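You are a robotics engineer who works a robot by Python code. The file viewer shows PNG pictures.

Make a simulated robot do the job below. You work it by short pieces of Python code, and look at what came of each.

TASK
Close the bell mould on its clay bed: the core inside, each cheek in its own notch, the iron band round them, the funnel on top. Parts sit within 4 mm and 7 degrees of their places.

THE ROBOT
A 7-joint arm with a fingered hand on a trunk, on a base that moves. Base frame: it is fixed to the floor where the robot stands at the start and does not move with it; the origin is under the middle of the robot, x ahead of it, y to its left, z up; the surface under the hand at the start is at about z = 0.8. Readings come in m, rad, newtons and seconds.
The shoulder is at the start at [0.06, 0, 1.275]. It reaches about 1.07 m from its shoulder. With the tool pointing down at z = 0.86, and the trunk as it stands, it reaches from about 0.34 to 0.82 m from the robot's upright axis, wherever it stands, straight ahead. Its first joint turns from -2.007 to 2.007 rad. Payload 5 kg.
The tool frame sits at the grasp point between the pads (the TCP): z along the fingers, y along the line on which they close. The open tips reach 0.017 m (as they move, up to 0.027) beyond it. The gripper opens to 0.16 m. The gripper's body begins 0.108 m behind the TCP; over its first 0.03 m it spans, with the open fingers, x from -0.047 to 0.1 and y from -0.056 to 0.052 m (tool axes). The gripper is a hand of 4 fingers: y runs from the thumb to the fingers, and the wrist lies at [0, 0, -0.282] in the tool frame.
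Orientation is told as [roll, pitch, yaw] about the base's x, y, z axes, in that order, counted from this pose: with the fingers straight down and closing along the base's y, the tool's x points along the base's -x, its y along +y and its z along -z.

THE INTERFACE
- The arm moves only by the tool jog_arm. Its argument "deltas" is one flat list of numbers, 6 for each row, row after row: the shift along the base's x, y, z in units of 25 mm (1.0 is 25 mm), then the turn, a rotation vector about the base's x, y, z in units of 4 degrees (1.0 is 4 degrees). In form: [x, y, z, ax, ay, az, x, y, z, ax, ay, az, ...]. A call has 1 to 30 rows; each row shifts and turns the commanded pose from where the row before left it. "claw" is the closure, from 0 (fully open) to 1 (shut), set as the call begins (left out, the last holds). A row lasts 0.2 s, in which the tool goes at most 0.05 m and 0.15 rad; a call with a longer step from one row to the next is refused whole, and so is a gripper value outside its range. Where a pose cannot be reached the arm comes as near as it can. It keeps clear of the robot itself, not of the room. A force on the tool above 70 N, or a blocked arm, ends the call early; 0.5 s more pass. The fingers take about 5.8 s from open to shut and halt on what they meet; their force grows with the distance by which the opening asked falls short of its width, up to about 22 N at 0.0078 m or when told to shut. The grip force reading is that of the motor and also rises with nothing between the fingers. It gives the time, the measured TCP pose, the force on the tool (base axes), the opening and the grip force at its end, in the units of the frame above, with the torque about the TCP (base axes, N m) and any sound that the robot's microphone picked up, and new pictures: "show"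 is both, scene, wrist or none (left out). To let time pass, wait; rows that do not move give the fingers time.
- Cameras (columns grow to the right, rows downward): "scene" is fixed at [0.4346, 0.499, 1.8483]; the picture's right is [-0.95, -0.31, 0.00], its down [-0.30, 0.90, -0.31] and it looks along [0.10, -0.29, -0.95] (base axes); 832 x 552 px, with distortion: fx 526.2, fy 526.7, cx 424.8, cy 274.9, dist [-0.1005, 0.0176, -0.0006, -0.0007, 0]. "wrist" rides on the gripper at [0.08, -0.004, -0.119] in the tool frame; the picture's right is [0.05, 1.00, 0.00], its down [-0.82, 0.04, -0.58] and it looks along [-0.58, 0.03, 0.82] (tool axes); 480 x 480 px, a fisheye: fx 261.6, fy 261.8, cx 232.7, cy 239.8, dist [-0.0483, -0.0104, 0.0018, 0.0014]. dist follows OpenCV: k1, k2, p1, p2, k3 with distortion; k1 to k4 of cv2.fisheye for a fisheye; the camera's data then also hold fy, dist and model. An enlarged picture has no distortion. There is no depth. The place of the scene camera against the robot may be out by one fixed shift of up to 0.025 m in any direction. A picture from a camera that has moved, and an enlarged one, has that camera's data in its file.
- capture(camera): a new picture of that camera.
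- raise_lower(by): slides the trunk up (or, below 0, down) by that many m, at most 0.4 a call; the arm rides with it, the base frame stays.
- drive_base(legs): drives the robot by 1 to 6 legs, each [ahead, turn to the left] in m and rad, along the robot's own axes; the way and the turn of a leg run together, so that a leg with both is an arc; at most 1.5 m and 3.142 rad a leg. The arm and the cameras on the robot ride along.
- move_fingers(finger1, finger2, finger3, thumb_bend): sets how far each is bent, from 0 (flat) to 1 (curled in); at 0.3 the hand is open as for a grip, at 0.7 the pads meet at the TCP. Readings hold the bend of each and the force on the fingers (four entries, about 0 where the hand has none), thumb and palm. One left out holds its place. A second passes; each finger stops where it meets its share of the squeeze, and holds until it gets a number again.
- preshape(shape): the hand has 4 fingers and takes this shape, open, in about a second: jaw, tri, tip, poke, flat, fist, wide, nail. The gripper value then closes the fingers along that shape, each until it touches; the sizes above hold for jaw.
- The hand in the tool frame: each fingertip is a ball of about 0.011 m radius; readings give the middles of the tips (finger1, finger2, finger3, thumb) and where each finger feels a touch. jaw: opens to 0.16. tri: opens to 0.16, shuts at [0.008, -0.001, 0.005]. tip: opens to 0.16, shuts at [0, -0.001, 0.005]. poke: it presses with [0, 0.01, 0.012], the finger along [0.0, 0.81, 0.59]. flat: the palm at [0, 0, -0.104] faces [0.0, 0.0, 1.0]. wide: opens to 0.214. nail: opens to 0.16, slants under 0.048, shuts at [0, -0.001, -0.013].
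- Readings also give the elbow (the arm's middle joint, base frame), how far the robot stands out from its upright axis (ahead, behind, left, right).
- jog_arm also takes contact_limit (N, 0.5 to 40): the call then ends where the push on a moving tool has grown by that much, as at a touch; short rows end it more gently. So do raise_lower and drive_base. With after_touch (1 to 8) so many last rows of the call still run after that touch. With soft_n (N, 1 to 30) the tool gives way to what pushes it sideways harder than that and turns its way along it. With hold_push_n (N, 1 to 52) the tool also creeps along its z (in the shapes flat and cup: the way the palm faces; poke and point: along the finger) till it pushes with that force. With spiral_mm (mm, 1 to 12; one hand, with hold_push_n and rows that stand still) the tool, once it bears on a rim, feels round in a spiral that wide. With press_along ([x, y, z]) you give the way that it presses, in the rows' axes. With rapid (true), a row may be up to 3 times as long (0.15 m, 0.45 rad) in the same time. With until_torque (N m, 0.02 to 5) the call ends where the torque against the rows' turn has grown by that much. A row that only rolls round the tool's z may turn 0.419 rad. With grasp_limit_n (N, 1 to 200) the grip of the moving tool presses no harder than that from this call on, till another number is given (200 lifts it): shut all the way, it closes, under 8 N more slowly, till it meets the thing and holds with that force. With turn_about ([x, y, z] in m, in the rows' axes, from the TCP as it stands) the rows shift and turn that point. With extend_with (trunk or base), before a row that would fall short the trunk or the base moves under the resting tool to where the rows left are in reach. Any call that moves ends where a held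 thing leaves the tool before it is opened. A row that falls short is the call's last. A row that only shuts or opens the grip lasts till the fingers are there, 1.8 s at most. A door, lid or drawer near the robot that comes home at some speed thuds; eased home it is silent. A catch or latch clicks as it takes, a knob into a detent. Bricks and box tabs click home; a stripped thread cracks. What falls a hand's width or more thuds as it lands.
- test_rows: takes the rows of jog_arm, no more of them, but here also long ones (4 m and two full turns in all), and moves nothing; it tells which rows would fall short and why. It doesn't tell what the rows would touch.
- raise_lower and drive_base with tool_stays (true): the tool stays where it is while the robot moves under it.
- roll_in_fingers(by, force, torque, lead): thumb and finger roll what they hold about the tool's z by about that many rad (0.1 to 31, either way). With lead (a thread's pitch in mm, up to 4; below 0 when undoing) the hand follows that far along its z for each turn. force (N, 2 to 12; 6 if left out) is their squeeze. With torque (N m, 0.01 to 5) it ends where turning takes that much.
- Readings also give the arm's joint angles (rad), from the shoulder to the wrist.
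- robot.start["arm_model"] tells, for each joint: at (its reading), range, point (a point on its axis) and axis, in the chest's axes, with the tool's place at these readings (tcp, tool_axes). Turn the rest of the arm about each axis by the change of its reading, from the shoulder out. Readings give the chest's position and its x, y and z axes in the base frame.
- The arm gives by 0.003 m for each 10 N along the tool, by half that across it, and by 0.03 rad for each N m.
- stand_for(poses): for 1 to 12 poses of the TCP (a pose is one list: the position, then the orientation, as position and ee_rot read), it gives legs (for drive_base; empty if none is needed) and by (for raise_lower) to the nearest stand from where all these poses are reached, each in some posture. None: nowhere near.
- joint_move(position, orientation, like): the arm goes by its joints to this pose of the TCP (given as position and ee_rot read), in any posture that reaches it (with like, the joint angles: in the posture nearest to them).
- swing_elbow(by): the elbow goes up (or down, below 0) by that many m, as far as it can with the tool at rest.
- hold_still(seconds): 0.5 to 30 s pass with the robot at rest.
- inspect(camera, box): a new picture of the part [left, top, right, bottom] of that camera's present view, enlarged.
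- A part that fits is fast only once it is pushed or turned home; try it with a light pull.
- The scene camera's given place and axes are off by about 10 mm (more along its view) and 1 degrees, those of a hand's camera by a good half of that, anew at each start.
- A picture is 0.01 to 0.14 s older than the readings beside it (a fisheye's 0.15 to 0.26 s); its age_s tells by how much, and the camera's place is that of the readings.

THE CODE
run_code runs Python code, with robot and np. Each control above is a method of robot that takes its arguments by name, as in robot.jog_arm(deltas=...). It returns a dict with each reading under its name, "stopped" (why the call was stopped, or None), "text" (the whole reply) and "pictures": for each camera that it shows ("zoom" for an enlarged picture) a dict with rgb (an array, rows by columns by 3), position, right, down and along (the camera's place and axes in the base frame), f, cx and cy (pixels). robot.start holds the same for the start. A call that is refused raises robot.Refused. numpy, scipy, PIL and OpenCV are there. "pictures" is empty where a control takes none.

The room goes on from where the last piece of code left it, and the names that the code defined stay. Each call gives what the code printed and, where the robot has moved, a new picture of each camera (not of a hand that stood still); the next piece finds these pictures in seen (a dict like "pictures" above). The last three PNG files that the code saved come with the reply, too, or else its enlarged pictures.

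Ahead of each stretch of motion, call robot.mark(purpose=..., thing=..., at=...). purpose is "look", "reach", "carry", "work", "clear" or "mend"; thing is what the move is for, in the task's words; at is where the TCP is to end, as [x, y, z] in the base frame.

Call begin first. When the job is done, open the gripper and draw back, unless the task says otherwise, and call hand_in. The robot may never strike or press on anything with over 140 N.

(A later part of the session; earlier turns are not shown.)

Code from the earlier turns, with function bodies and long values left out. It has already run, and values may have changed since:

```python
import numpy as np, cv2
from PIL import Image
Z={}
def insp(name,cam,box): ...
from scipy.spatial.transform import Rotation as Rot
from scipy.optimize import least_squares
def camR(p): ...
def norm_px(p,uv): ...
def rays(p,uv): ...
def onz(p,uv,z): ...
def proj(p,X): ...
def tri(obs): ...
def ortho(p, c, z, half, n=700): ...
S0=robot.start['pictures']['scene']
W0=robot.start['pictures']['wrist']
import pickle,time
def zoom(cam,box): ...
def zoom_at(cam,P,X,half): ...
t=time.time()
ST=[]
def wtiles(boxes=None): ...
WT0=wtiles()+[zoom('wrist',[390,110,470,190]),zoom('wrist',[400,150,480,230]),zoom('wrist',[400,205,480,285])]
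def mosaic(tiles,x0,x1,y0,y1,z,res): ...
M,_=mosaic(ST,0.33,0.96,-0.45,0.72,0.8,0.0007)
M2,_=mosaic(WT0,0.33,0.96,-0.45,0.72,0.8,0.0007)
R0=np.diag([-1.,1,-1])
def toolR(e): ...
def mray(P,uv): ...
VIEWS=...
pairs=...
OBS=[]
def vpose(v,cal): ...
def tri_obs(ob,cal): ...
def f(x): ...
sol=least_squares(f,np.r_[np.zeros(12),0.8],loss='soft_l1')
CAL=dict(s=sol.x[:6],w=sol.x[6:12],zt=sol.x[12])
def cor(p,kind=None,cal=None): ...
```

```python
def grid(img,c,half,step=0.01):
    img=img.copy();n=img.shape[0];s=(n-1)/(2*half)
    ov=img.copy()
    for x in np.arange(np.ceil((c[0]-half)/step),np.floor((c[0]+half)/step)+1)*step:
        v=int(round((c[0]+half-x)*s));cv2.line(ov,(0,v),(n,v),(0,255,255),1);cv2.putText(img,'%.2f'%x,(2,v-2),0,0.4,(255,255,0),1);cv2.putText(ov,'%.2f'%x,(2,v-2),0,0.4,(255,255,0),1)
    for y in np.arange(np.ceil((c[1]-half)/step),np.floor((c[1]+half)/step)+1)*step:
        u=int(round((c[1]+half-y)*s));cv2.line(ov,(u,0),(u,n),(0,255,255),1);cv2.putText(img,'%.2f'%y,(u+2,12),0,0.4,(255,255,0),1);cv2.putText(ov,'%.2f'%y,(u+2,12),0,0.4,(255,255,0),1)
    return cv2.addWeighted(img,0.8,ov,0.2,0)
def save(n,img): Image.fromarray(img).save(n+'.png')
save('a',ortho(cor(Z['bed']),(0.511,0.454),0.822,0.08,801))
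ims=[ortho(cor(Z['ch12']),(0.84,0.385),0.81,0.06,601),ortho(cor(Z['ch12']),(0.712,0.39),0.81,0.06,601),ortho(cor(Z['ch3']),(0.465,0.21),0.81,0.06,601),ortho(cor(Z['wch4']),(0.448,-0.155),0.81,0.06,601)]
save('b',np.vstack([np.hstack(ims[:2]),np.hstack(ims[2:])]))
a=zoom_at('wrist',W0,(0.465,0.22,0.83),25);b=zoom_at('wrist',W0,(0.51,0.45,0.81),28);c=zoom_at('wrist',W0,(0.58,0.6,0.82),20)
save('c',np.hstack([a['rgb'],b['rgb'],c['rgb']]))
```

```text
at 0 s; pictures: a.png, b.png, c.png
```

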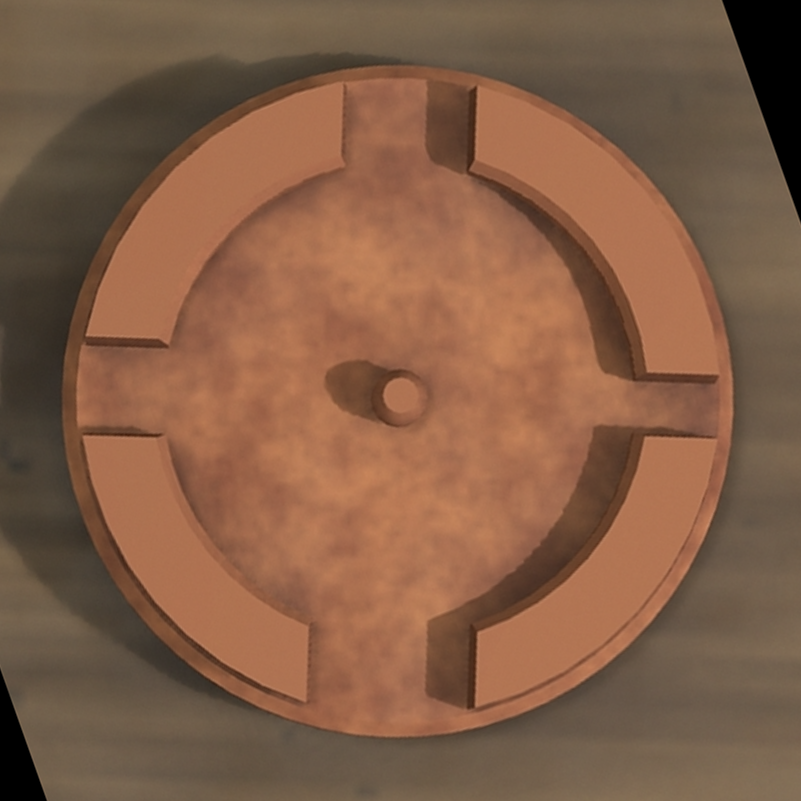

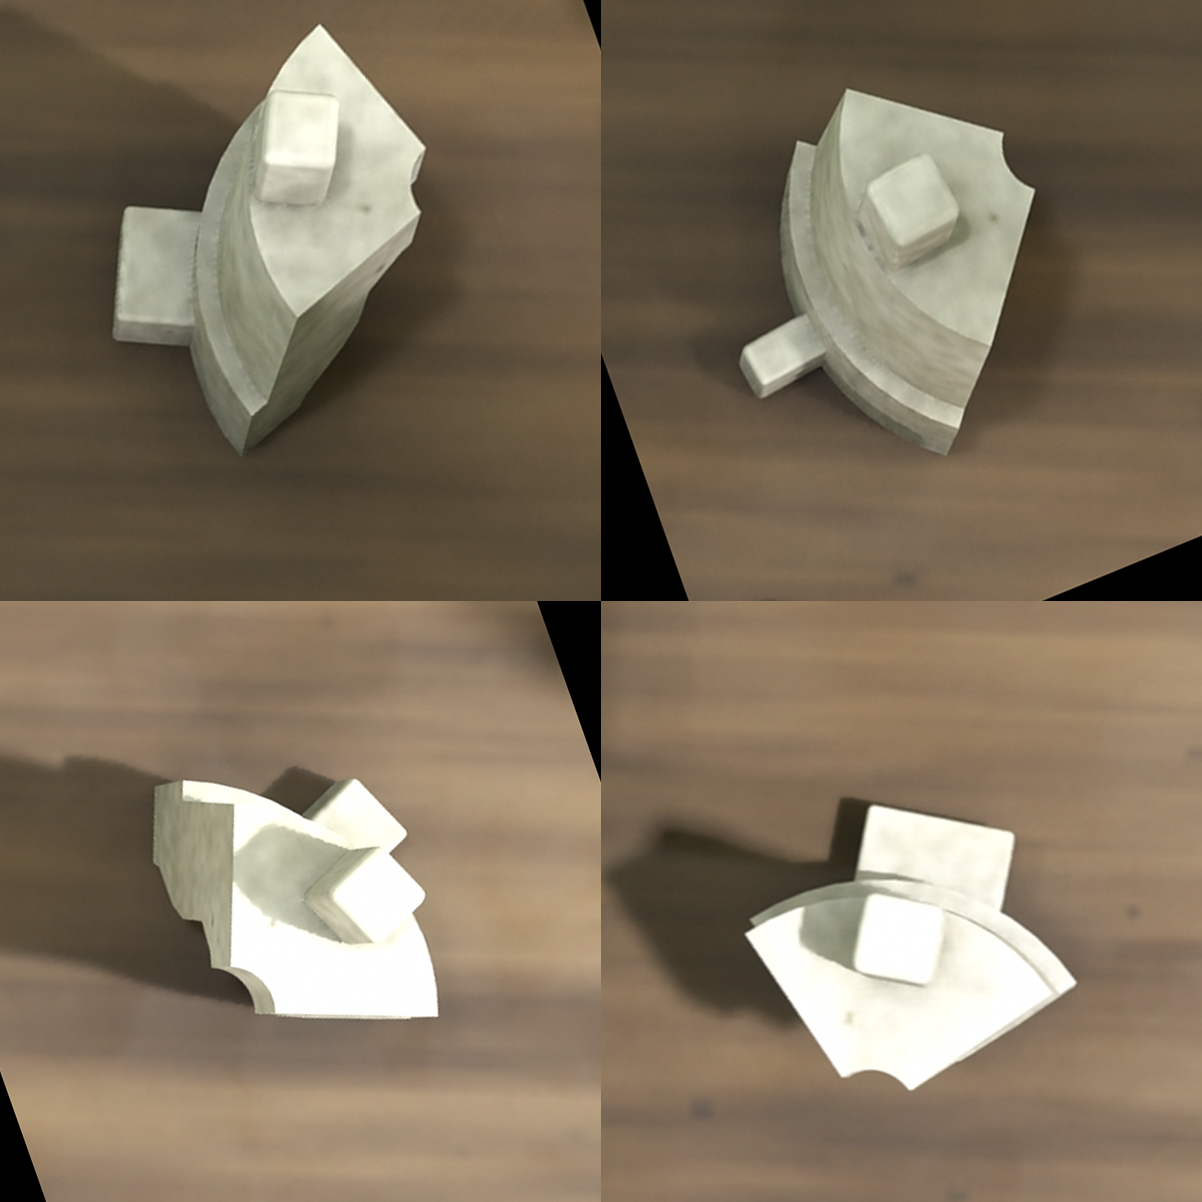

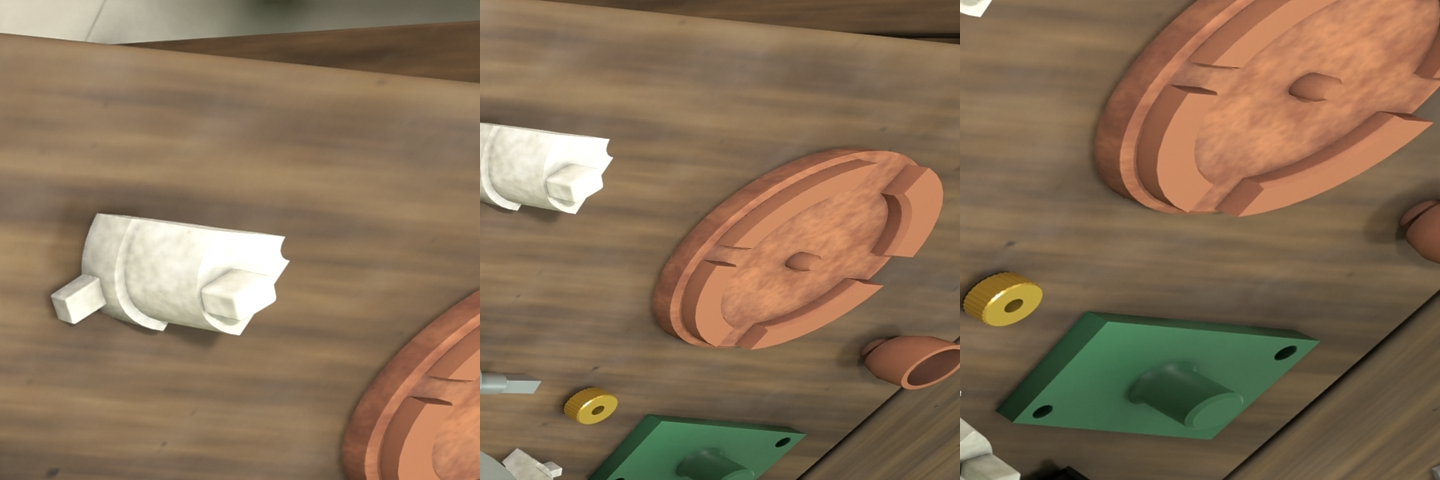

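```python
rad=np.radians
poses=dict(core=[0.775,0.16,0.845,0,0,rad(-90)],corep=[0.511,0.454,0.86,0,0,rad(-90)],
c4=[0.43,-0.15,0.87,0,0,rad(170)],c4p=[0.482,0.455,0.885,0,0,0],c3=[0.46,0.21,0.87,0,0,rad(134)],c3p=[0.511,0.483,0.885,0,0,rad(-92)],
c1=[0.84,0.38,0.87,0,0,rad(-94)],c1p=[0.54,0.454,0.885,0,0,rad(178)],c2=[0.71,0.385,0.87,0,0,rad(-60)],c2p=[0.511,0.425,0.885,0,0,rad(88)],
band=[0.604,-0.263,0.83,0,0,rad(-90)],fun=[0.577,0.597,0.84,0,0,rad(-45)])
for keys in [list(poses),['core','corep','c4','c4p','c3','c3p'],['c1','c1p','c2','c2p','band','fun']]:
    try: print(keys,robot.stand_for(poses=[poses[k] for k in keys])['text'])
    except Exception as e: print(e)
def rows_to(p0,e0,p1,e1):
    dp=(np.array(p1)-p0)/0.025
    return list(dp)+[0,0,np.degrees(e1-e0)/4]
p0=robot.start['position']
for yaw in (0,-45,-90):
    r=robot.test_rows(deltas=rows_to(p0,0,[0.6,0.1,1.1],rad(yaw*.7))+rows_to([0.6,0.1,1.1],rad(yaw*.7),[0.775,0.16,0.95],rad(yaw))+[0,0,-4.2,0,0,0]);print(yaw,r['text'])
```

```text
['core', 'corep', 'c4', 'c4p', 'c3', 'c3p', 'c1', 'c1p', 'c2', 'c2p', 'band', 'fun'] legs: [[0.0, 0.464], [0.1677, 0.0], [0.0, -0.464]]
by: 0.0
['core', 'corep', 'c4', 'c4p', 'c3', 'c3p'] legs: [[0.0, 0.464], [0.1677, 0.0], [0.0, -0.464]]
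by: 0.0
['c1', 'c1p', 'c2', 'c2p', 'band', 'fun'] legs: [[0.0, 0.588], [0.2704, 0.0], [0.0, -0.588]]
by: 0.0
0 every row is in reach
fingertips at the last pose, as now bent (base frame): [[0.745, 0.25, 0.837], [0.775, 0.25, 0.837], [0.805, 0.25, 0.837], [0.775, 0.068, 0.84]]
-45 every row is in reach
fingertips at the last pose, as now bent (base frame): [[0.817, 0.245, 0.837], [0.838, 0.224, 0.837], [0.86, 0.203, 0.837], [0.71, 0.095, 0.84]]
-90 every row is in reach
fingertips at the last pose, as now bent (base frame): [[0.865, 0.19, 0.837], [0.865, 0.16, 0.837], [0.865, 0.13, 0.837], [0.683, 0.16, 0.84]]
at 0 s; pictures: scene, wrist
```

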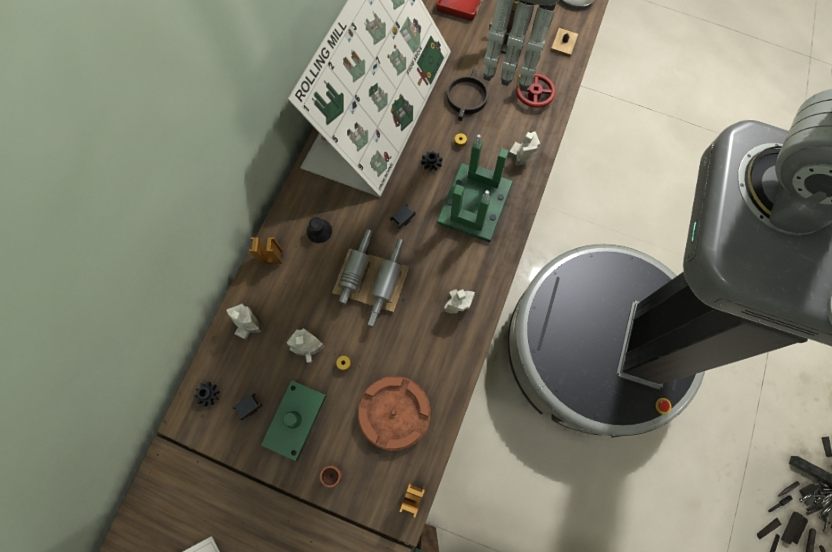

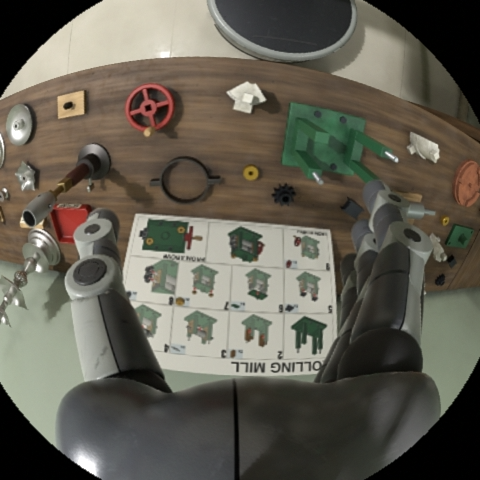

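```python
AM=robot.start['arm_model'];Q0=np.array(AM['at']);QR=np.array(AM['range']);PT=np.array(AM['point']);AX=np.array(AM['axis'])
def fk(q):
    R=np.eye(3);t=np.zeros(3);pts=[]
    for i in range(7):
        pts.append(R@PT[i]+t)
        Ri=Rot.from_rotvec(AX[i]/np.linalg.norm(AX[i])*(q[i]-Q0[i])).as_matrix()
        t=t+R@(PT[i]-Ri@PT[i]);R=R@Ri
    return R@np.array(AM['tcp'])+t,R@np.array(AM['tool_axes']).T,np.array(pts)
def ik(p,yaw,base,q0,zc=1.2754):
    Rb=Rot.from_euler('z',base[2]).as_matrix()
    pl=Rb.T@(np.array(p)-[base[0],base[1],zc]);Rl=Rb.T@toolR([0,0,yaw])
    def f(q):
        a,b,_=fk(q);return np.r_[(a-pl)*100,Rot.from_matrix(b@Rl.T).as_rotvec()*30,(q-q0)[:6]*0.05]
    s=least_squares(f,np.clip(q0,QR[:,0]+.01,QR[:,1]-.01),bounds=(QR[:,0],QR[:,1]));return s.x,np.linalg.norm(s.fun[:6])
for base in [(0.15,0,0),(0.17,0,0),(0.16,0.04,0.49)]:
    print(base)
    for k,v in poses.items():
        best=None
        for j7 in(-2,0,2):
            q=Q0.copy();q[6]=j7;q[0]=-np.arctan2(v[1]-base[1],v[0]-base[0]-.06)+base[2]
            q,e=ik(v[:3],v[5],base,q)
            if best is None or e<best[1]: best=(q,e)
        print('  ',k,best[0].round(2),round(best[1],2))
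p0=np.array(robot.start['position'])
for k,yaw in [('c4',-190),('c3',-226),('c1',-94),('fun',-45),('band',-90)]:
    t=np.array(poses[k][:3])-[0.15,0,0]
    r=robot.test_rows(deltas=rows_to(p0,0,t+[0,0,0.2],rad(yaw))+[0,0,-8,0,0,0]);print(k,r['text'].split('\n')[0])
```

```text
(0.15, 0, 0)
   core [-0.28  1.02 -0.01  1.58 -0.14  0.63  0.1 ] 0.0
   corep [-0.98  0.93  0.    1.75 -0.14  0.54  0.85] 0.0
   c4 [ 0.43  0.71 -0.16  2.57 -0.66 -0.18  1.94] 0.29
   c4p [-1.03  0.85 -0.    1.82 -0.14  0.54 -0.68] 0.0
   c3 [-0.69  0.71  0.    2.42 -0.22  0.02 -3.  ] 0.0
   c3p [-1.02  0.91 -0.01  1.68 -0.14  0.64  0.87] 0.0
   c1 [-0.58  1.32 -0.09  0.83 -0.22  1.17  0.25] 0.0
   c1p [-0.95  0.9  -0.01  1.71 -0.14  0.62  2.38] 0.0
   c2 [-0.68  1.05 -0.03  1.42 -0.16  0.78 -0.1 ] 0.0
   c2p [-0.95  0.84  0.    1.85 -0.14  0.52 -2.28] 0.0
   band [ 0.61  0.92  0.03  1.96 -0.17  0.31 -0.59] 0.0
   fun [-1.05  1.27 -0.06  1.03 -0.19  0.99 -0.07] 0.0
(0.17, 0, 0)
   core [-0.29  0.99 -0.    1.65 -0.14  0.58  0.13] 0.0
   corep [-1.01  0.91  0.01  1.79 -0.14  0.51  0.89] 0.0
   c4 [ 0.15  0.79 -0.46  2.57 -1.1  -0.4   2.53] 1.4
   c4p [-1.06  0.84  0.    1.85 -0.14  0.52 -0.63] 0.0
   c3 [-0.75  0.7  -0.01  2.46 -0.22 -0.02 -2.94] 0.0
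   c3p [-1.05  0.9  -0.01  1.72 -0.14  0.61  0.91] 0.0
   c1 [-0.59  1.26 -0.07  0.95 -0.21  1.09  0.29] 0.0
   c1p [-0.98  0.88 -0.01  1.75 -0.14  0.59  2.42] 0.0
   c2 [-0.69  1.02 -0.03  1.49 -0.15  0.74 -0.07] 0.0
   c2p [-0.98  0.83  0.01  1.89 -0.14  0.49 -2.24] 0.0
   band [ 0.64  0.9   0.03  2.01 -0.18  0.27 -0.59] 0.0
   fun [-1.07  1.24 -0.05  1.09 -0.18  0.95 -0.03] 0.0
(0.16, 0.04, 0.49)
   core [ 0.32  1.   -0.01  1.65 -0.13  0.58 -0.  ] 0.0
   corep [-0.41  0.86  0.01  1.94 -0.13  0.4   0.84] 0.0
   c4 [ 1.27  0.7  -0.01  2.47 -0.22 -0.03  1.2 ] 0.0
   c4p [-0.46  0.78  0.01  2.01 -0.13  0.4  -0.69] 0.0
   c3 [-0.08  0.7  -0.05  2.53 -0.32 -0.1  -3.  ] 0.0
   c3p [-0.46  0.83 -0.    1.89 -0.12  0.5   0.85] 0.0
   c1 [-0.01  1.21 -0.07  1.07 -0.19  1.01  0.22] 0.0
   c1p [-0.38  0.82 -0.    1.9  -0.12  0.48  2.35] 0.0
   c2 [-0.1   0.97 -0.03  1.59 -0.13  0.67 -0.16] 0.0
   c2p [-0.37  0.77  0.01  2.03 -0.13  0.39 -2.31] 0.0
   band [ 1.21  0.96  0.02  1.83 -0.14  0.41 -0.78] 0.0
   fun [-0.5   1.13 -0.04  1.34 -0.15  0.78 -0.05] 0.0
c4 would fall short: row 1, 2 (row 1: joint 4 at its end (1 is at the shoulder); short by 0.022 m and 0.279 rad; the last pose is in reach with the trunk moved by 0.05 m; with extend_with the robot looks for a place from which the rows are in reach)
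c3 every row is in reach
c1 every row is in reach
fun every row is in reach
band every row is in reach
at 0 s; pictures: scene, wrist
```

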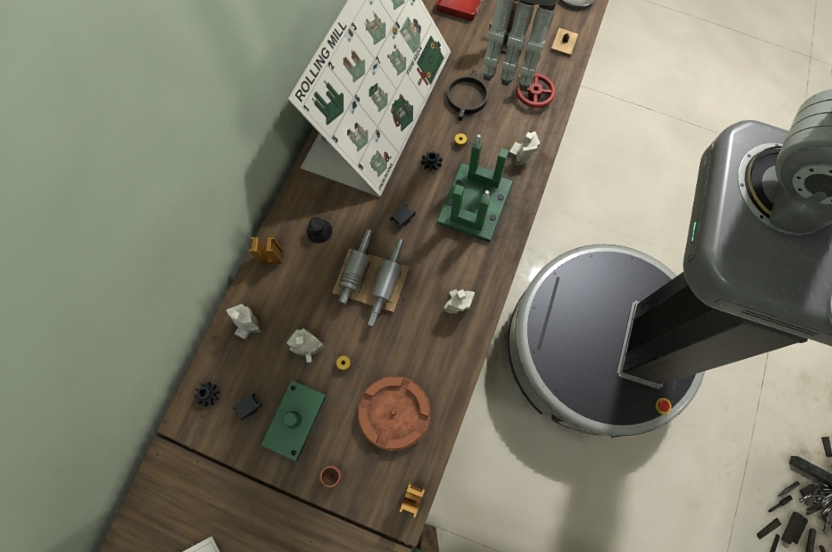

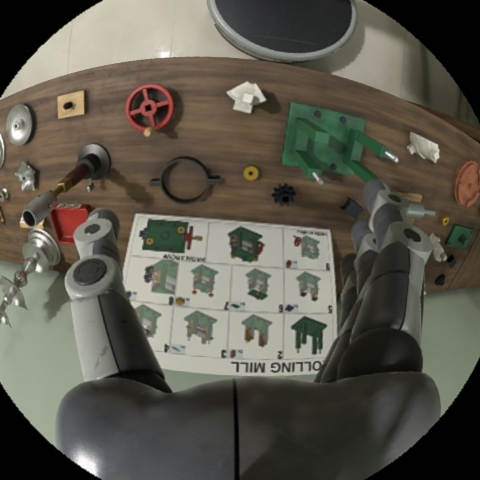

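```python
from scipy.interpolate import BSpline
LAST=[robot.start];LOG=[]
def note(r,short=False):
    LAST[0]=r;LOG.append({k:v for k,v in r.items() if k not in('pictures','text')})
    print('stop:',r['stopped'],'| pos',r['position'],'rot',r['ee_rot'],'F',r['force'],'M',r.get('moment'),'open',r['opening'],'gf',r['gripper_force'])
    if not short: print('   ff',r['finger forces'],'tips',r['fingertips'],'q',r['joint angles'],'chest',r['chest position'])
    return r
def cur():
    return np.array(LAST[0]['position']),np.array(LAST[0]['ee_rot'])
def path_rows(ctrl,dyaw=0,v=0.04,w=0.135,tilt=None,yspan=(0,1),nmin=3,p0=None):
    # clamped B-spline from the present place through control points; eased ends
    if p0 is None: p0=cur()[0]
    C=np.vstack([p0]+list(ctrl));k=min(2,len(C)-1)
    kn=np.r_[np.zeros(k),np.linspace(0,1,len(C)-k+1),np.ones(k)]
    u=np.linspace(0,1,1000);P=BSpline(kn,C,k)(u)
    s=np.r_[0,np.cumsum(np.linalg.norm(np.diff(P,axis=0),axis=1))];sn=s/max(s[-1],1e-9) if s[-1]>1e-6 else u
    Y=dyaw*np.clip((sn-yspan[0])/(yspan[1]-yspan[0]),0,1)
    cost=np.r_[0,np.cumsum(np.maximum(np.diff(s)/v,np.abs(np.diff(Y))/w)+1e-9)]
    n=nmin
    while True:
        prof=np.minimum(1,np.minimum(np.arange(1,n+1)/2.5,np.arange(n,0,-1)/3.5))
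        if prof.sum()>=cost[-1]: break
        n+=1
    c=np.r_[0,np.cumsum(prof)]/prof.sum()*cost[-1]
    Pk=np.stack([np.interp(c,cost,P[:,i]) for i in range(3)],1);Yk=np.interp(c,cost,Y)
    rows=np.zeros((n,6));rows[:,:3]=np.diff(Pk,axis=0)/0.025;rows[:,5]=np.degrees(np.diff(Yk))/4
    if tilt is not None: rows[:,3:5]+=np.outer(prof/prof.sum(),np.degrees(tilt)/4)
    return rows,Pk
def go(ctrl,dyaw=0,v=0.04,w=0.135,tilt=None,yspan=(0,1),nmin=3,tail=0,**kw):
    rows,Pk=path_rows(ctrl,dyaw,v,w,tilt,yspan,nmin)
    if tail: rows=np.vstack([rows,np.zeros((tail,6))])
    assert len(rows)<=30,len(rows)
    return note(robot.jog_arm(deltas=[float(x) for x in rows.ravel()],**kw))
robot.mark(purpose='reach',thing='the core',at=[0.775,0.16,0.845])
note(robot.preshape(shape='tip'))
r=go([(0.6,0.13,1.11),(0.765,0.165,0.96)],rad(-15),v=0.035,claw=0.6)
```

```text
stop: None | pos [0.4987, -0.1738, 1.1291] rot [-0.001, 0.001, -0.001] F [1.2, 0.8, -0.4] M [0.02, -0.03, 0.02] open 0.1599 gf 0.0
   ff [0.0, 0.1, 0.0, 0.1, 0.0, 0.0] tips [[0.03, 0.1237, -0.0145], [0.0003, 0.0898, 0.0066], [-0.0296, 0.1239, -0.0138], [0.0001, -0.0928, 0.0044]] q [0.255, 0.288, -0.138, 1.991, -0.218, 1.011, -2.262] chest [0.0003, -0.0003, 1.2754]
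stop: None | pos [0.7648, 0.1686, 0.9582] rot [-0.002, 0.003, -0.261] F [-0.4, 0.0, 0.0] M [0.0, 0.0, 0.01] open 0.0645 gf 0.1
   ff [0.0, 0.0, 0.0, 0.0, 0.1, 0.0] tips [[0.0294, 0.1253, -0.0157], [-0.0002, 0.0426, 0.0061], [-0.0301, 0.1248, -0.015], [0.0002, -0.0451, 0.0041]] q [-0.26, 1.124, -0.058, 0.983, -0.276, 1.223, -1.445] chest [0.0005, -0.0001, 1.2754]
at 5 s; pictures: scene, wrist
```

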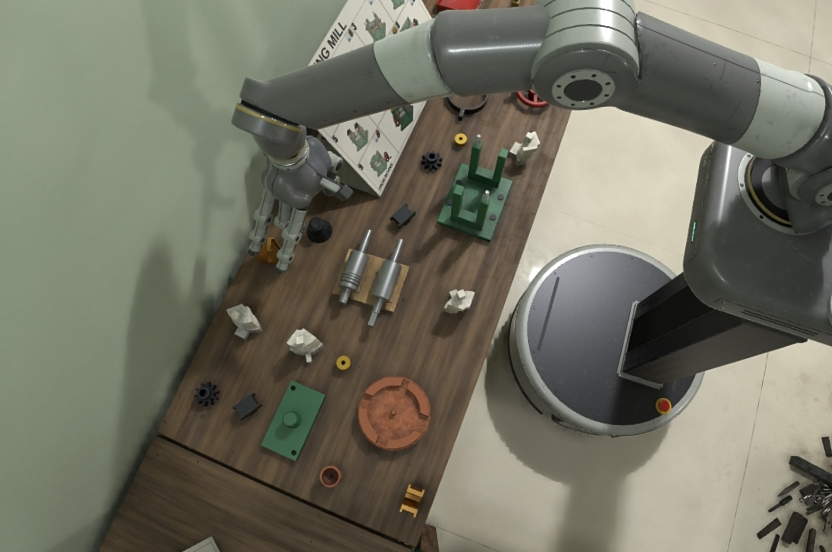

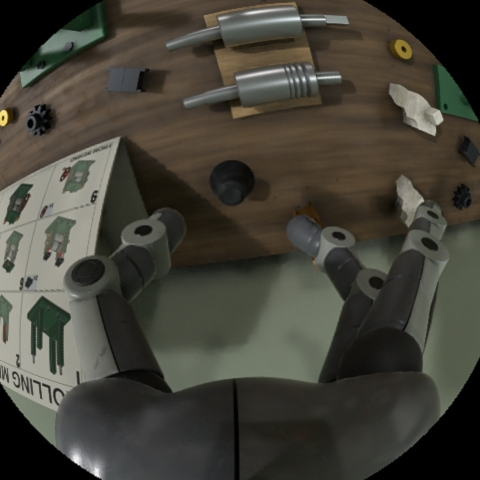

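```python
r=robot.capture(camera='wrist');print(r.keys());print(r['text'])
W1=r['pictures']['wrist'];print({k:v for k,v in W1.items() if k!='rgb'})
WT1=[zoom('wrist',[l,t,l+110,t+110]) for t in (0,85,170) for l in (10,100,185,275,365)]
M2,_=mosaic(WT1,0.33,0.96,-0.45,0.72,0.8,0.0007);save('m2',M2)
```

```text
dict_keys(['stopped', 'text', 'taken', 'pictures'])
taken
{'position': array([0.687 , 0.1842, 1.0787]), 'right': array([ 0.2072,  0.9783, -0.0011]), 'down': array([ 0.8007, -0.1689,  0.5748]), 'along': array([ 0.5621, -0.12  , -0.8183]), 'f': 261.6, 'cx': 232.7, 'cy': 239.8, 'fy': 261.8, 'dist': array([-0.0483, -0.0104,  0.0018,  0.0014]), 'model': 'fisheye', 'age_s': 0.21}
at 5 s; pictures: m2.png
```

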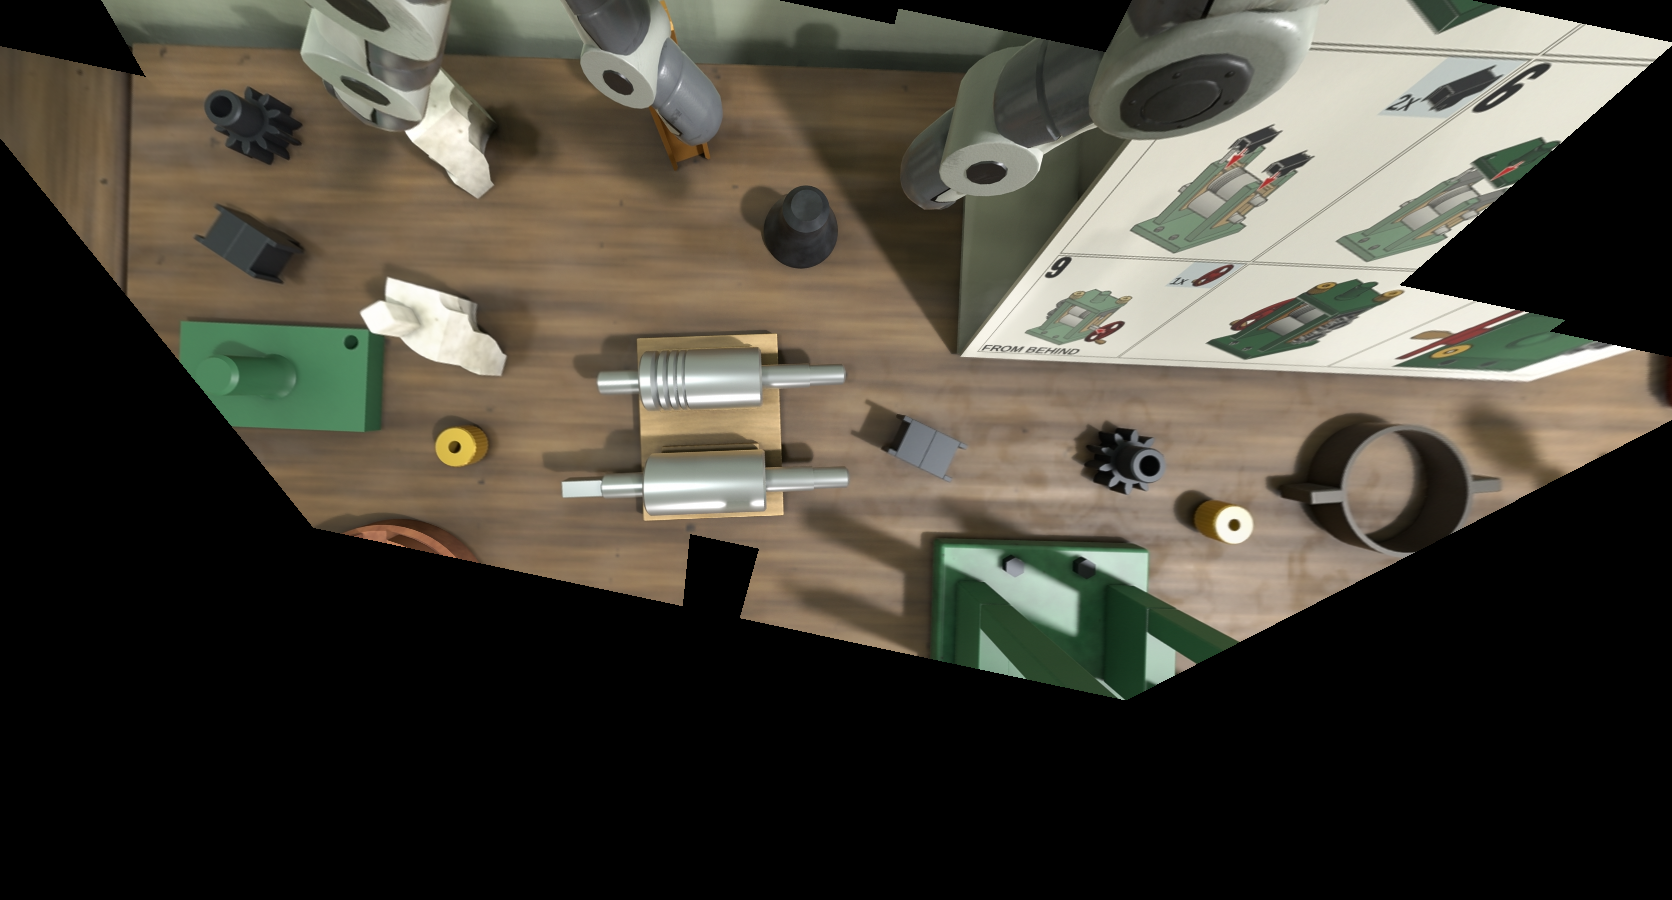

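```python
TILES={'S':ST,'W0':WT0,'W1':WT1}
VIEWS['W1']=dict(kind='w',pos=np.array(W1['position']),R=camR(W1))
for v in VIEWS.values(): v['d']=np.zeros(6)
for k,uv in dict(knot1=(104,181),knot2=(163,54),ph2=(351,342),pc1=(181,321),pc3=(367,328),pc4=(363,431),nut1=(454,447),nut2=(1234,524),g1=(220,106),g2=(1150,466),bc1=(961,355),bc2=(1530,381),lug1=(1501,479),lug2=(1311,491),c2=(387,278),n9=(1058,268)).items():
    OBS.append((k,'W1',mray(W1,uv),0.002))
def vpose(v,cal,d=None):
    c=cal[v['kind']]+(v.get('d',np.zeros(6)) if d is None else d)
    return v['pos']+v['R']@c[:3], v['R']@Rot.from_rotvec(c[3:]).as_matrix()
def cor(p,kind=None,cal=None):
    cal=cal or CAL
    kind=kind or ('s' if p['position'][2]>1.8 else 'w')
    v=dict(kind=kind,pos=np.array(p['position']),R=camR(p))
    for vv in VIEWS.values():
        if np.linalg.norm(vv['pos']-v['pos'])<1e-6 and np.abs(vv['R']-v['R']).max()<1e-6: v=vv
    o,R=vpose(v,cal)
    q=dict(p);q.update(position=o,right=R[:,0],down=R[:,1],along=R[:,2]);return q
MATCH={}
SKIP={'n7','c3'}
def solve(verbose=True,extra=None):
    global CAL,COV
    wn=[n for n in VIEWS if n!='S']
    names=sorted({o[0] for o in OBS}-SKIP);G={k:[o for o in OBS if o[0]==k] for k in names}
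    def f(x,rep=False):
        cal=dict(s=x[:6],w=x[6:12]);zt=x[12];r=[]
        PS={'S':vpose(VIEWS['S'],cal,np.zeros(6))}
        for i,n in enumerate(wn):
            d=x[13+6*i:19+6*i];PS[n]=vpose(VIEWS[n],cal,d);r+=[d[:3]/0.0005,d[3:]/0.0012]
        for k in names:
            if len(G[k])<2: continue
            O=np.array([PS[o[1]][0] for o in G[k]]);D=np.array([PS[o[1]][1]@o[2] for o in G[k]]);s=np.array([o[3] for o in G[k]])
            Mx=(np.eye(3)-D[:,:,None]*D[:,None,:])/((s*(O[:,2]-0.8))**2)[:,None,None]
            X=np.linalg.solve(Mx.sum(0),np.einsum('nij,nj->i',Mx,O))
            U=X-O;U/=np.linalg.norm(U,axis=1,keepdims=True)
            r.append(((U-D)/s[:,None]).ravel())
            if k.startswith('knot'): r.append([(X[2]-zt)/0.002])
        for (a,b),(da,db,Wt) in MATCH.items():
            if len(da)==0: continue
            Xs=[]
            for n,d in((a,da),(b,db)):
                o,R=PS[n];dw=d@R.T;Xs.append((o+dw*((zt-o[2])/dw[:,2])[:,None])[:,:2])
            e=np.einsum('nij,nj->ni',Wt,Xs[0]-Xs[1]);r.append(e.ravel())
            if rep: print(a,b,len(da),'med |e|',np.median(np.abs(e),0),'mm',np.median(np.abs(Xs[0]-Xs[1]),0)*1000)
        r+=[x[:3]/0.02,x[3:6]/0.018,x[6:9]/0.005,x[9:12]/0.008,[(zt-0.8)/0.01]]
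        if extra: r.append(extra(cal,zt,PS))
        return np.concatenate(r)
    x0=np.r_[CAL['s'],CAL['w'],CAL['zt'],np.concatenate([VIEWS[n]['d'] for n in wn])]
    sol=least_squares(f,x0,loss='soft_l1',x_scale=0.001,max_nfev=30);x=sol.x
    CAL=dict(s=x[:6],w=x[6:12],zt=x[12])
    for i,n in enumerate(wn): VIEWS[n]['d']=x[13+6*i:19+6*i]
    COV=np.linalg.inv(sol.jac.T@sol.jac)
    if verbose:
        f(x,True);print('cost',sol.cost,CAL,'\nsd',np.sqrt(np.diag(COV))[:13])
        for n in wn: print(n,VIEWS[n]['d']*1000)
solve()
RES=0.0005;BOX=(0.36,0.92,-0.45,0.65)
def feat(n):
    M,ok=mosaic([cor(p) for p in TILES[n]],*BOX,CAL['zt'],RES)
    Mf=cv2.GaussianBlur(M.astype(np.float32),(0,0),1.5)+1
    rg=Mf[...,0]/Mf[...,1];gb=Mf[...,1]/Mf[...,2]
    wood=ok&(rg>1.03)&(rg<1.48)&(gb>1.05)&(gb<1.75)
    g=np.log(M.astype(np.float32).sum(2)+10)
    return cv2.GaussianBlur(g,(0,0),1.5)-cv2.GaussianBlur(g,(0,0),9),wood,M
def match(a,b,h=28,sr=10,fa=None):
    A,wa,_=fa or feat(a);B,wb,_=feat(b);w=(wa&wb).astype(np.float32)
    w=cv2.blur(w,(2*h+17,2*h+17))
    da=[];db=[];Wt=[]
    oa,Ra=vpose(VIEWS[a],CAL);ob,Rb=vpose(VIEWS[b],CAL)
    for v in range(h+sr,A.shape[0]-h-sr-1,30):
        for u in range(h+sr,A.shape[1]-h-sr-1,30):
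            if w[v,u]<0.985: continue
            c=cv2.matchTemplate(B[v-h-sr:v+h+sr+1,u-h-sr:u+h+sr+1],A[v-h:v+h+1,u-h:u+h+1],cv2.TM_CCOEFF_NORMED)
            i,j=np.unravel_index(c.argmax(),c.shape)
            if c[i,j]<0.8 or min(i,j)<2 or max(i,j)>2*sr-2: continue
            yy,xx=np.mgrid[-1:2,-1:2];k=np.linalg.lstsq(np.c_[yy.ravel()**2/2,(yy*xx).ravel(),xx.ravel()**2/2,yy.ravel(),xx.ravel(),np.ones(9)],c[i-1:i+2,j-1:j+2].ravel(),rcond=None)[0]
            H=-np.array([[k[0],k[1]],[k[1],k[2]]]);ev,V=np.linalg.eigh(H)
            if ev[0]<=1e-4: continue
            s=np.linalg.solve(H,k[3:5])
            if np.abs(s).max()>1.5: continue
            s+= [i-sr,j-sr]
            Xa=np.array([BOX[1]-v*RES,BOX[3]-u*RES,CAL['zt']]);Xb=Xa-np.r_[s*RES,0]
            sd=np.sqrt(0.6**2+0.2*(1-c[i,j])/ev)*RES
            da.append((Xa-oa)/np.linalg.norm(Xa-oa)@Ra);db.append((Xb-ob)/np.linalg.norm(Xb-ob)@Rb);Wt.append((V/sd).T)
    MATCH[(a,b)]=(np.array(da),np.array(db),np.array(Wt));return len(da)
t=time.time()
print(match('S','W0'),match('S','W1'),match('W0','W1'));solve();print(time.time()-t)
```

```text
cost 10.925573850785053 {'s': array([-0.0129,  0.0046,  0.0441,  0.0087, -0.0046, -0.0077]), 'w': array([-0.0018,  0.    , -0.0053, -0.0008, -0.0183,  0.0117]), 'zt': np.float64(0.7897442732867398)} 
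sd [0.0084 0.0078 0.0097 0.0075 0.0051 0.004  0.0052 0.0048 0.0079 0.0052 0.0039 0.0058 0.0072]
W0 [-0.0624  0.0241  0.0464 -0.1964 -0.2689  0.3717]
W1 [ 0.0453 -0.024  -0.0837  0.1769  0.0978 -0.2096]
362 368 109
S W0 362 med |e| [0.3212 0.2629] mm [0.1073 0.345 ]
S W1 368 med |e| [0.3727 0.2939] mm [0.0983 0.2803]
W0 W1 109 med |e| [0.3025 0.2622] mm [0.0927 0.2432]
cost 335.28253396626883 {'s': array([-0.0169,  0.0023,  0.0506,  0.0088, -0.003 , -0.0077]), 'w': array([-0.0021,  0.0021, -0.0022,  0.0008, -0.0176,  0.0121]), 'zt': np.float64(0.7913895551274156)} 
sd [0.0065 0.0058 0.0068 0.0005 0.0013 0.0036 0.0052 0.0052 0.0054 0.0019 0.0024 0.0033 0.0055]
W0 [ 0.0457 -0.2585  1.011  -1.6307  0.3625  1.1478]
W1 [-0.0653  0.2875 -1.332   1.7236 -0.5645 -0.8242]
34.42131853103638
at 5 s; pictures: none, as the robot has not moved
```

```python
r=note(robot.hold_still(seconds=0.5))
W1b=robot.capture(camera='wrist')['pictures']['wrist'];print(W1b['position'],W1b['along'],W1['position'],W1['along'])
def mount(W,r):
    Rt=toolR(r['ee_rot']);return Rt.T@(W['position']-np.array(r['position'])),Rt.T@camR(W)
print(mount(W0,robot.start));print(mount(W1b,r))
def draw(img,p,X,col=(255,0,0),closed=False,dots=False):
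    uv=proj(p,X)
    if dots:
        for a in uv: cv2.circle(img,tuple(np.round(a*16).astype(int)),24,col,-1,cv2.LINE_AA,4)
    else: cv2.polylines(img,[np.round(uv*16).astype(np.int32)],closed,col,1,cv2.LINE_AA,4)
def ball(p,c,rr):
    d=c-p['position'];d/=np.linalg.norm(d);a=np.cross(d,[1,0,0]);a/=np.linalg.norm(a);b=np.cross(d,a);t=np.linspace(0,2*np.pi,60)[:,None]
    return c+rr*(a*np.cos(t)+b*np.sin(t))
def circ(c,rr,z,a0=0,a1=2*np.pi,n=73):
    t=np.linspace(a0,a1,n);return np.c_[c[0]+rr*np.cos(t),c[1]+rr*np.sin(t),np.full(n,z)]
tips=np.array(r['position'])+np.array(r['fingertips'])@toolR(r['ee_rot']).T
ims=[];ZT=[]
for i in(3,1):
    p=zoom_at('wrist',W1b,tips[i],50);ZT.append(p);im=p['rgb'].copy();draw(im,p,ball(p,tips[i],0.011));draw(im,cor(p),ball(cor(p),tips[i],0.011),(0,255,0));ims.append(im)
pc=zoom('wrist',[198,148,268,218]);Z['core1']=pc
def gam(im,g=0.6): return (255*(im/255.)**g).astype(np.uint8)
ims.append(gam(pc['rgb']))
save('a',np.hstack(ims))
p=zoom('scene',[235,150,365,280]);im=gam(p['rgb']);Z['hand1']=p
for t_ in tips: draw(im,cor(p),ball(cor(p),t_,0.011),(0,255,0))
save('b',im)
save('c',gam(Z['core']['rgb']))
```

```text
stop: None | pos [0.7646, 0.1685, 0.9587] rot [0.0, 0.001, -0.261] F [0.4, -0.2, 0.4] M [-0.02, 0.01, 0.02] open 0.0645 gf 0.2
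   ff [0.1, 0.1, 0.0, 0.0, 0.0, 0.1] tips [[0.0294, 0.1253, -0.0157], [-0.0002, 0.0426, 0.0061], [-0.0301, 0.1248, -0.015], [0.0002, -0.0451, 0.0041]] q [-0.26, 1.121, -0.058, 0.988, -0.274, 1.218, -1.443] chest [0.0003, -0.0002, 1.2754]
[0.687  0.1838 1.0787] [ 0.5639 -0.1191 -0.8173] [0.687  0.1842 1.0787] [ 0.5621 -0.12   -0.8183]
(array([ 0.0794, -0.0032, -0.1178]), array([[ 0.0539, -0.8149, -0.5771],
       [ 0.9985,  0.0438,  0.0315],
       [-0.0004, -0.5779,  0.8161]]))
(array([ 0.079 , -0.0052, -0.1199]), array([[ 0.0512, -0.8156, -0.5764],
       [ 0.9987,  0.0411,  0.0305],
       [-0.0011, -0.5772,  0.8166]]))
at 5 s; pictures: scene, wrist, a.png, b.png, c.png
```

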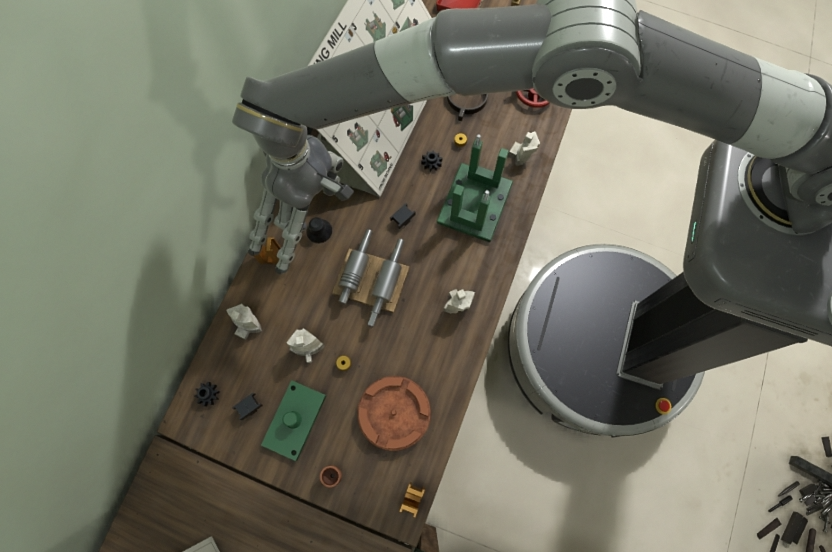

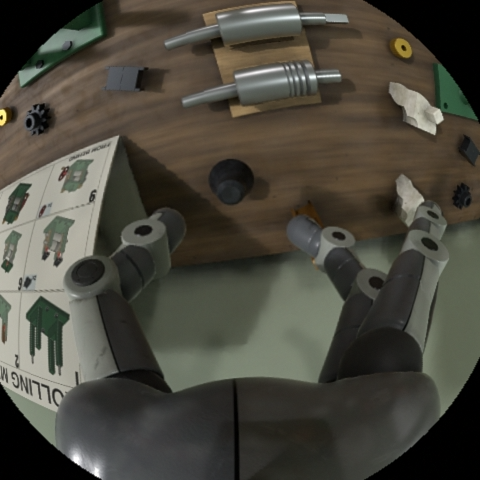

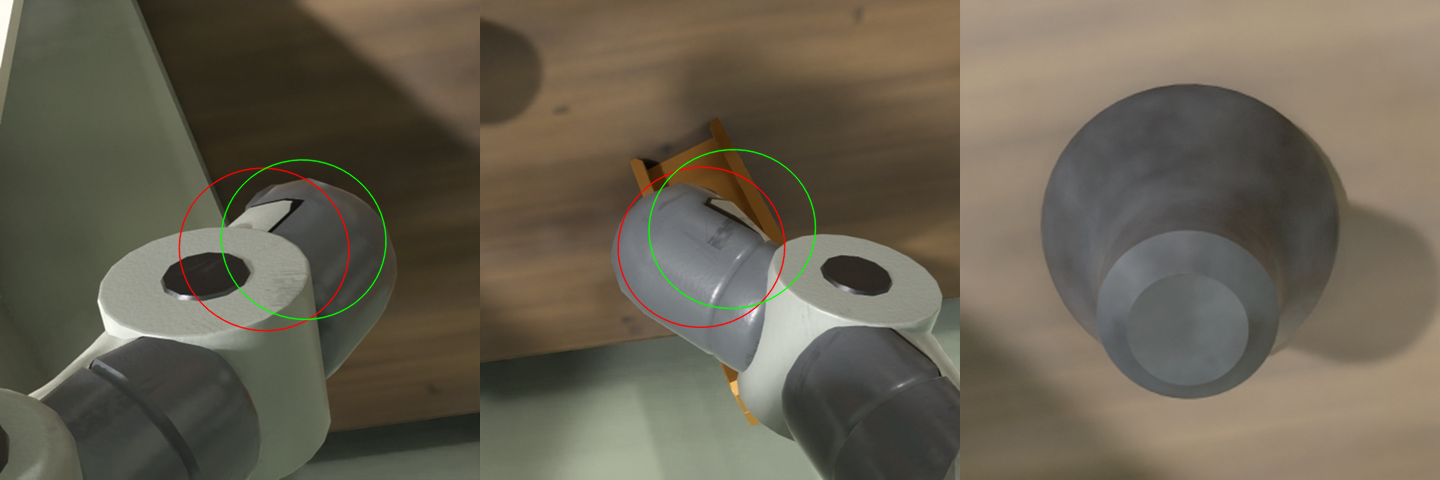

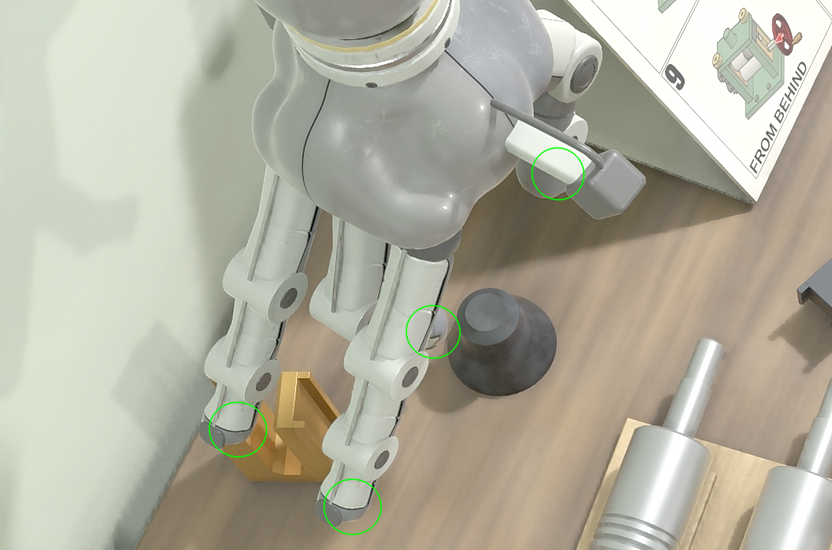

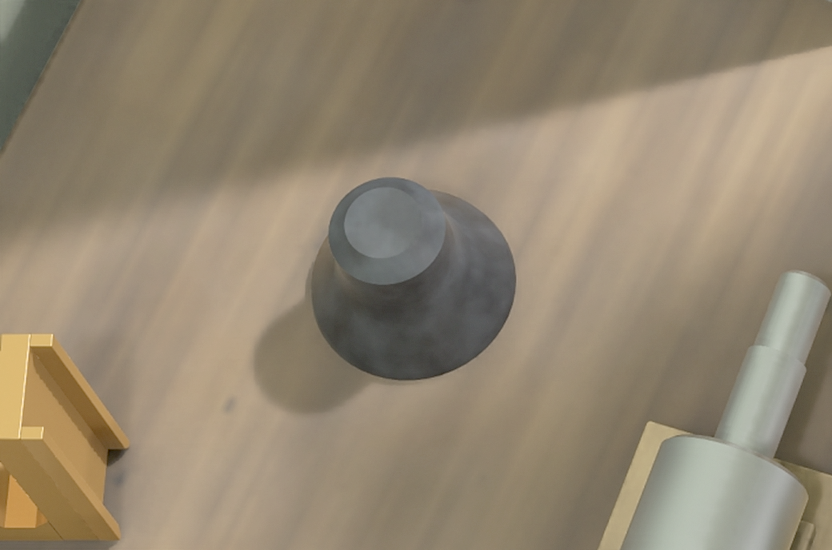

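```python
READ={'W0':robot.start}
def add_view(n,boxes=None,mt=('S',)):
    W=robot.capture(camera='wrist')['pictures']['wrist']
    boxes=boxes or [[l,t,l+110,t+110] for t in (0,85,170) for l in (10,100,185,275,365)]
    TILES[n]=[zoom('wrist',b) for b in boxes]
    VIEWS[n]=dict(kind='w',pos=np.array(W['position']),R=camR(W),d=np.zeros(6));READ[n]={k:v for k,v in LAST[0].items() if k!='pictures'}
    for m in mt: print('match',m,n,match(m,n))
    return W
OBS=[o for o in OBS if o[1]!='W1'];MATCH={}
W1=add_view('W1',mt=('S','W0'));match('S','W0')
MOUNT_P=np.array([0.0795,-0.004,-0.119]);MOUNT_R=Rot.from_matrix([mount(W0,robot.start)[1],mount(W1,LAST[0])[1]]).mean().as_matrix()
tt=np.array(LAST[0]['fingertips'])
TIPOBS=[(tt[3],rays(ZT[0],(264+21,249+12))[0]@camR(ZT[0])),(tt[1],rays(ZT[1],(221+21,247+17))[0]@camR(ZT[1]))]
def extra(cal,zt,PS):
    o,R=vpose(dict(kind='w',pos=MOUNT_P,R=MOUNT_R),cal,np.zeros(6))
    return np.concatenate([np.cross(X-o,R@d)/0.0015 for X,d in TIPOBS])
solve(extra=extra)
def fitc(P):
    P=np.asarray(P)[:,:2];k=np.linalg.lstsq(np.c_[2*P,np.ones(len(P))],(P**2).sum(1),rcond=None)[0];return k[:2],np.sqrt(k[2]+k[:2]@k[:2])
a,b=cor(Z['core']),cor(Z['core1'])
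X,e=tri([(a,(381,222)),(b,(228,329))]);print('top',X,e)
print(fitc(onz(b,[(167,329),(228,273),(289,329),(228,385)],X[2])))
X,e=tri([(a,(387,231)),(b,(228,313))]);print('cap',X,e)
print(fitc(onz(b,[(137,313),(228,230),(319,313),(228,398)],X[2])))
print('base',fitc(onz(a,[(312,285),(412,380),(516,280),(470,203)],CAL['zt']+.001)),fitc(onz(b,[(81,225),(228,84),(379,225),(122,125),(335,123)],CAL['zt']+.001)))
print('bed',onz(cor(Z['bed']),(409,257),CAL['zt']+0.025))
```

```text
match S W1 347
match W0 W1 111
S W1 347 med |e| [0.3897 0.2999] mm [0.0952 0.302 ]
W0 W1 111 med |e| [0.3644 0.2994] mm [0.0841 0.2529]
S W0 368 med |e| [0.2946 0.3032] mm [0.1093 0.3411]
cost 324.81189015805865 {'s': array([-0.0161,  0.0041,  0.0532,  0.0092, -0.0025, -0.0067]), 'w': array([-0.0016, -0.0009, -0.0003,  0.0002, -0.0178,  0.012 ]), 'zt': np.float64(0.788742377078021)} 
sd [0.0024 0.0015 0.0035 0.0005 0.0008 0.0019 0.0012 0.0012 0.0029 0.001  0.0015 0.0024 0.0025]
W0 [ 0.1033 -0.0207  0.3499 -0.3763 -0.2125  2.1614]
W1 [-0.1444  0.0583 -0.3717  0.335   0.0233 -1.228 ]
top [0.7997 0.1523 0.8298] [0.0002 0.0002]
(array([0.7997, 0.1524]), np.float64(0.00992076907599183))
cap [0.7991 0.1524 0.8249] [0.0001 0.0001]
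(array([0.7996, 0.1523]), np.float64(0.01501194207013358))
base (array([0.799 , 0.1522]), np.float64(0.02721131734095628)) (array([0.7992, 0.1524]), np.float64(0.027137840174609712))
bed [[0.5284 0.4499 0.8137]]
at 5 s; pictures: 108_zoom.png, 109_zoom.png, 110_zoom.png
```

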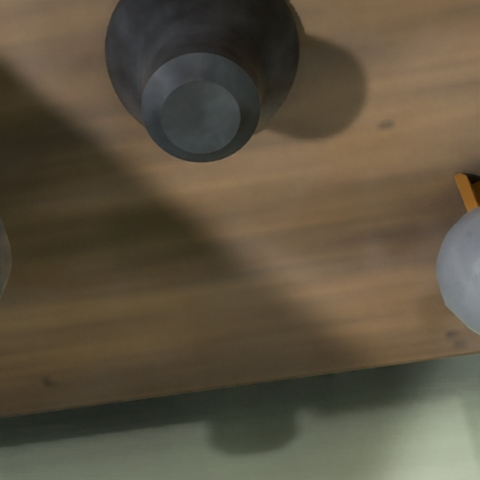

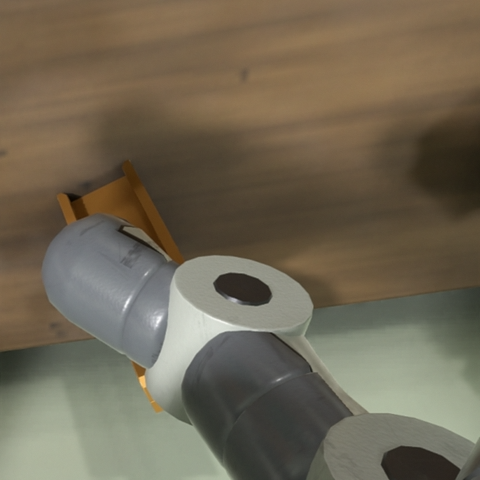

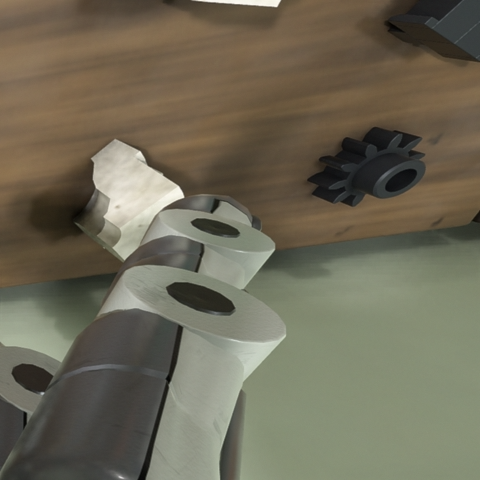

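```python
def smos(uv,z):
    o,R=vpose(VIEWS['S'],CAL);d=R@mray(S0,uv);return o+d*(z-o[2])/d[2]
zt=CAL['zt']
print('bracket base',smos((680,176),zt),smos((712,165),zt),smos((660,125),zt))
print('roll',smos((670,364),zt+.04),smos((784,364),zt+.04),'board',smos((980,386),zt),smos((996,105),zt))
def test(ctrl,dyaw=0,**kw):
    rows,Pk=path_rows(ctrl,dyaw,**kw);r=robot.test_rows(deltas=[float(x) for x in rows.ravel()]);print(len(rows),r['text'])
test([(0.7995,0.1523,0.9),(0.7995,0.1523,0.824)],rad(24))
print(ik((0.7995,0.1523,0.824),rad(9),(0,0,0),np.array(LAST[0]['joint angles'])))
for rr in (robot.start,LAST[0]):
    a,b,_=fk(np.array(rr['joint angles']));print(a+rr['chest position'],rr['position'],Rot.from_matrix(b@R0).as_euler('xyz'),rr['ee_rot'])
save('a',np.zeros((8,8,3),np.uint8))
```

```text
bracket base [0.8466 0.2403 0.7887] [0.8543 0.2187 0.7887] [0.881  0.2541 0.7887]
roll [0.709  0.256  0.8287] [0.7097 0.182  0.8287] board [0.7066 0.0362 0.7887] [0.897  0.0264 0.7887]
6 every row is in reach
fingertips at the last pose, as now bent (base frame): [[0.751, 0.268, 0.84], [0.793, 0.191, 0.819], [0.81, 0.277, 0.84], [0.807, 0.105, 0.821]]
(array([-0.2213,  1.5293, -0.068 ,  0.5225, -0.2818,  1.285 , -1.9032]), np.float64(0.0003914259105572149))
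[ 0.4993 -0.1735  1.1289] [0.4987, -0.1738, 1.1291] [ 0.0004 -0.0007 -0.0001] [-0.001, 0.001, -0.001]
[0.7635 0.1664 0.9594] [0.7646, 0.1685, 0.9587] [-0.0003  0.0025 -0.2604] [0.0, 0.001, -0.261]
at 5 s; pictures: scene, wrist, a.png
```

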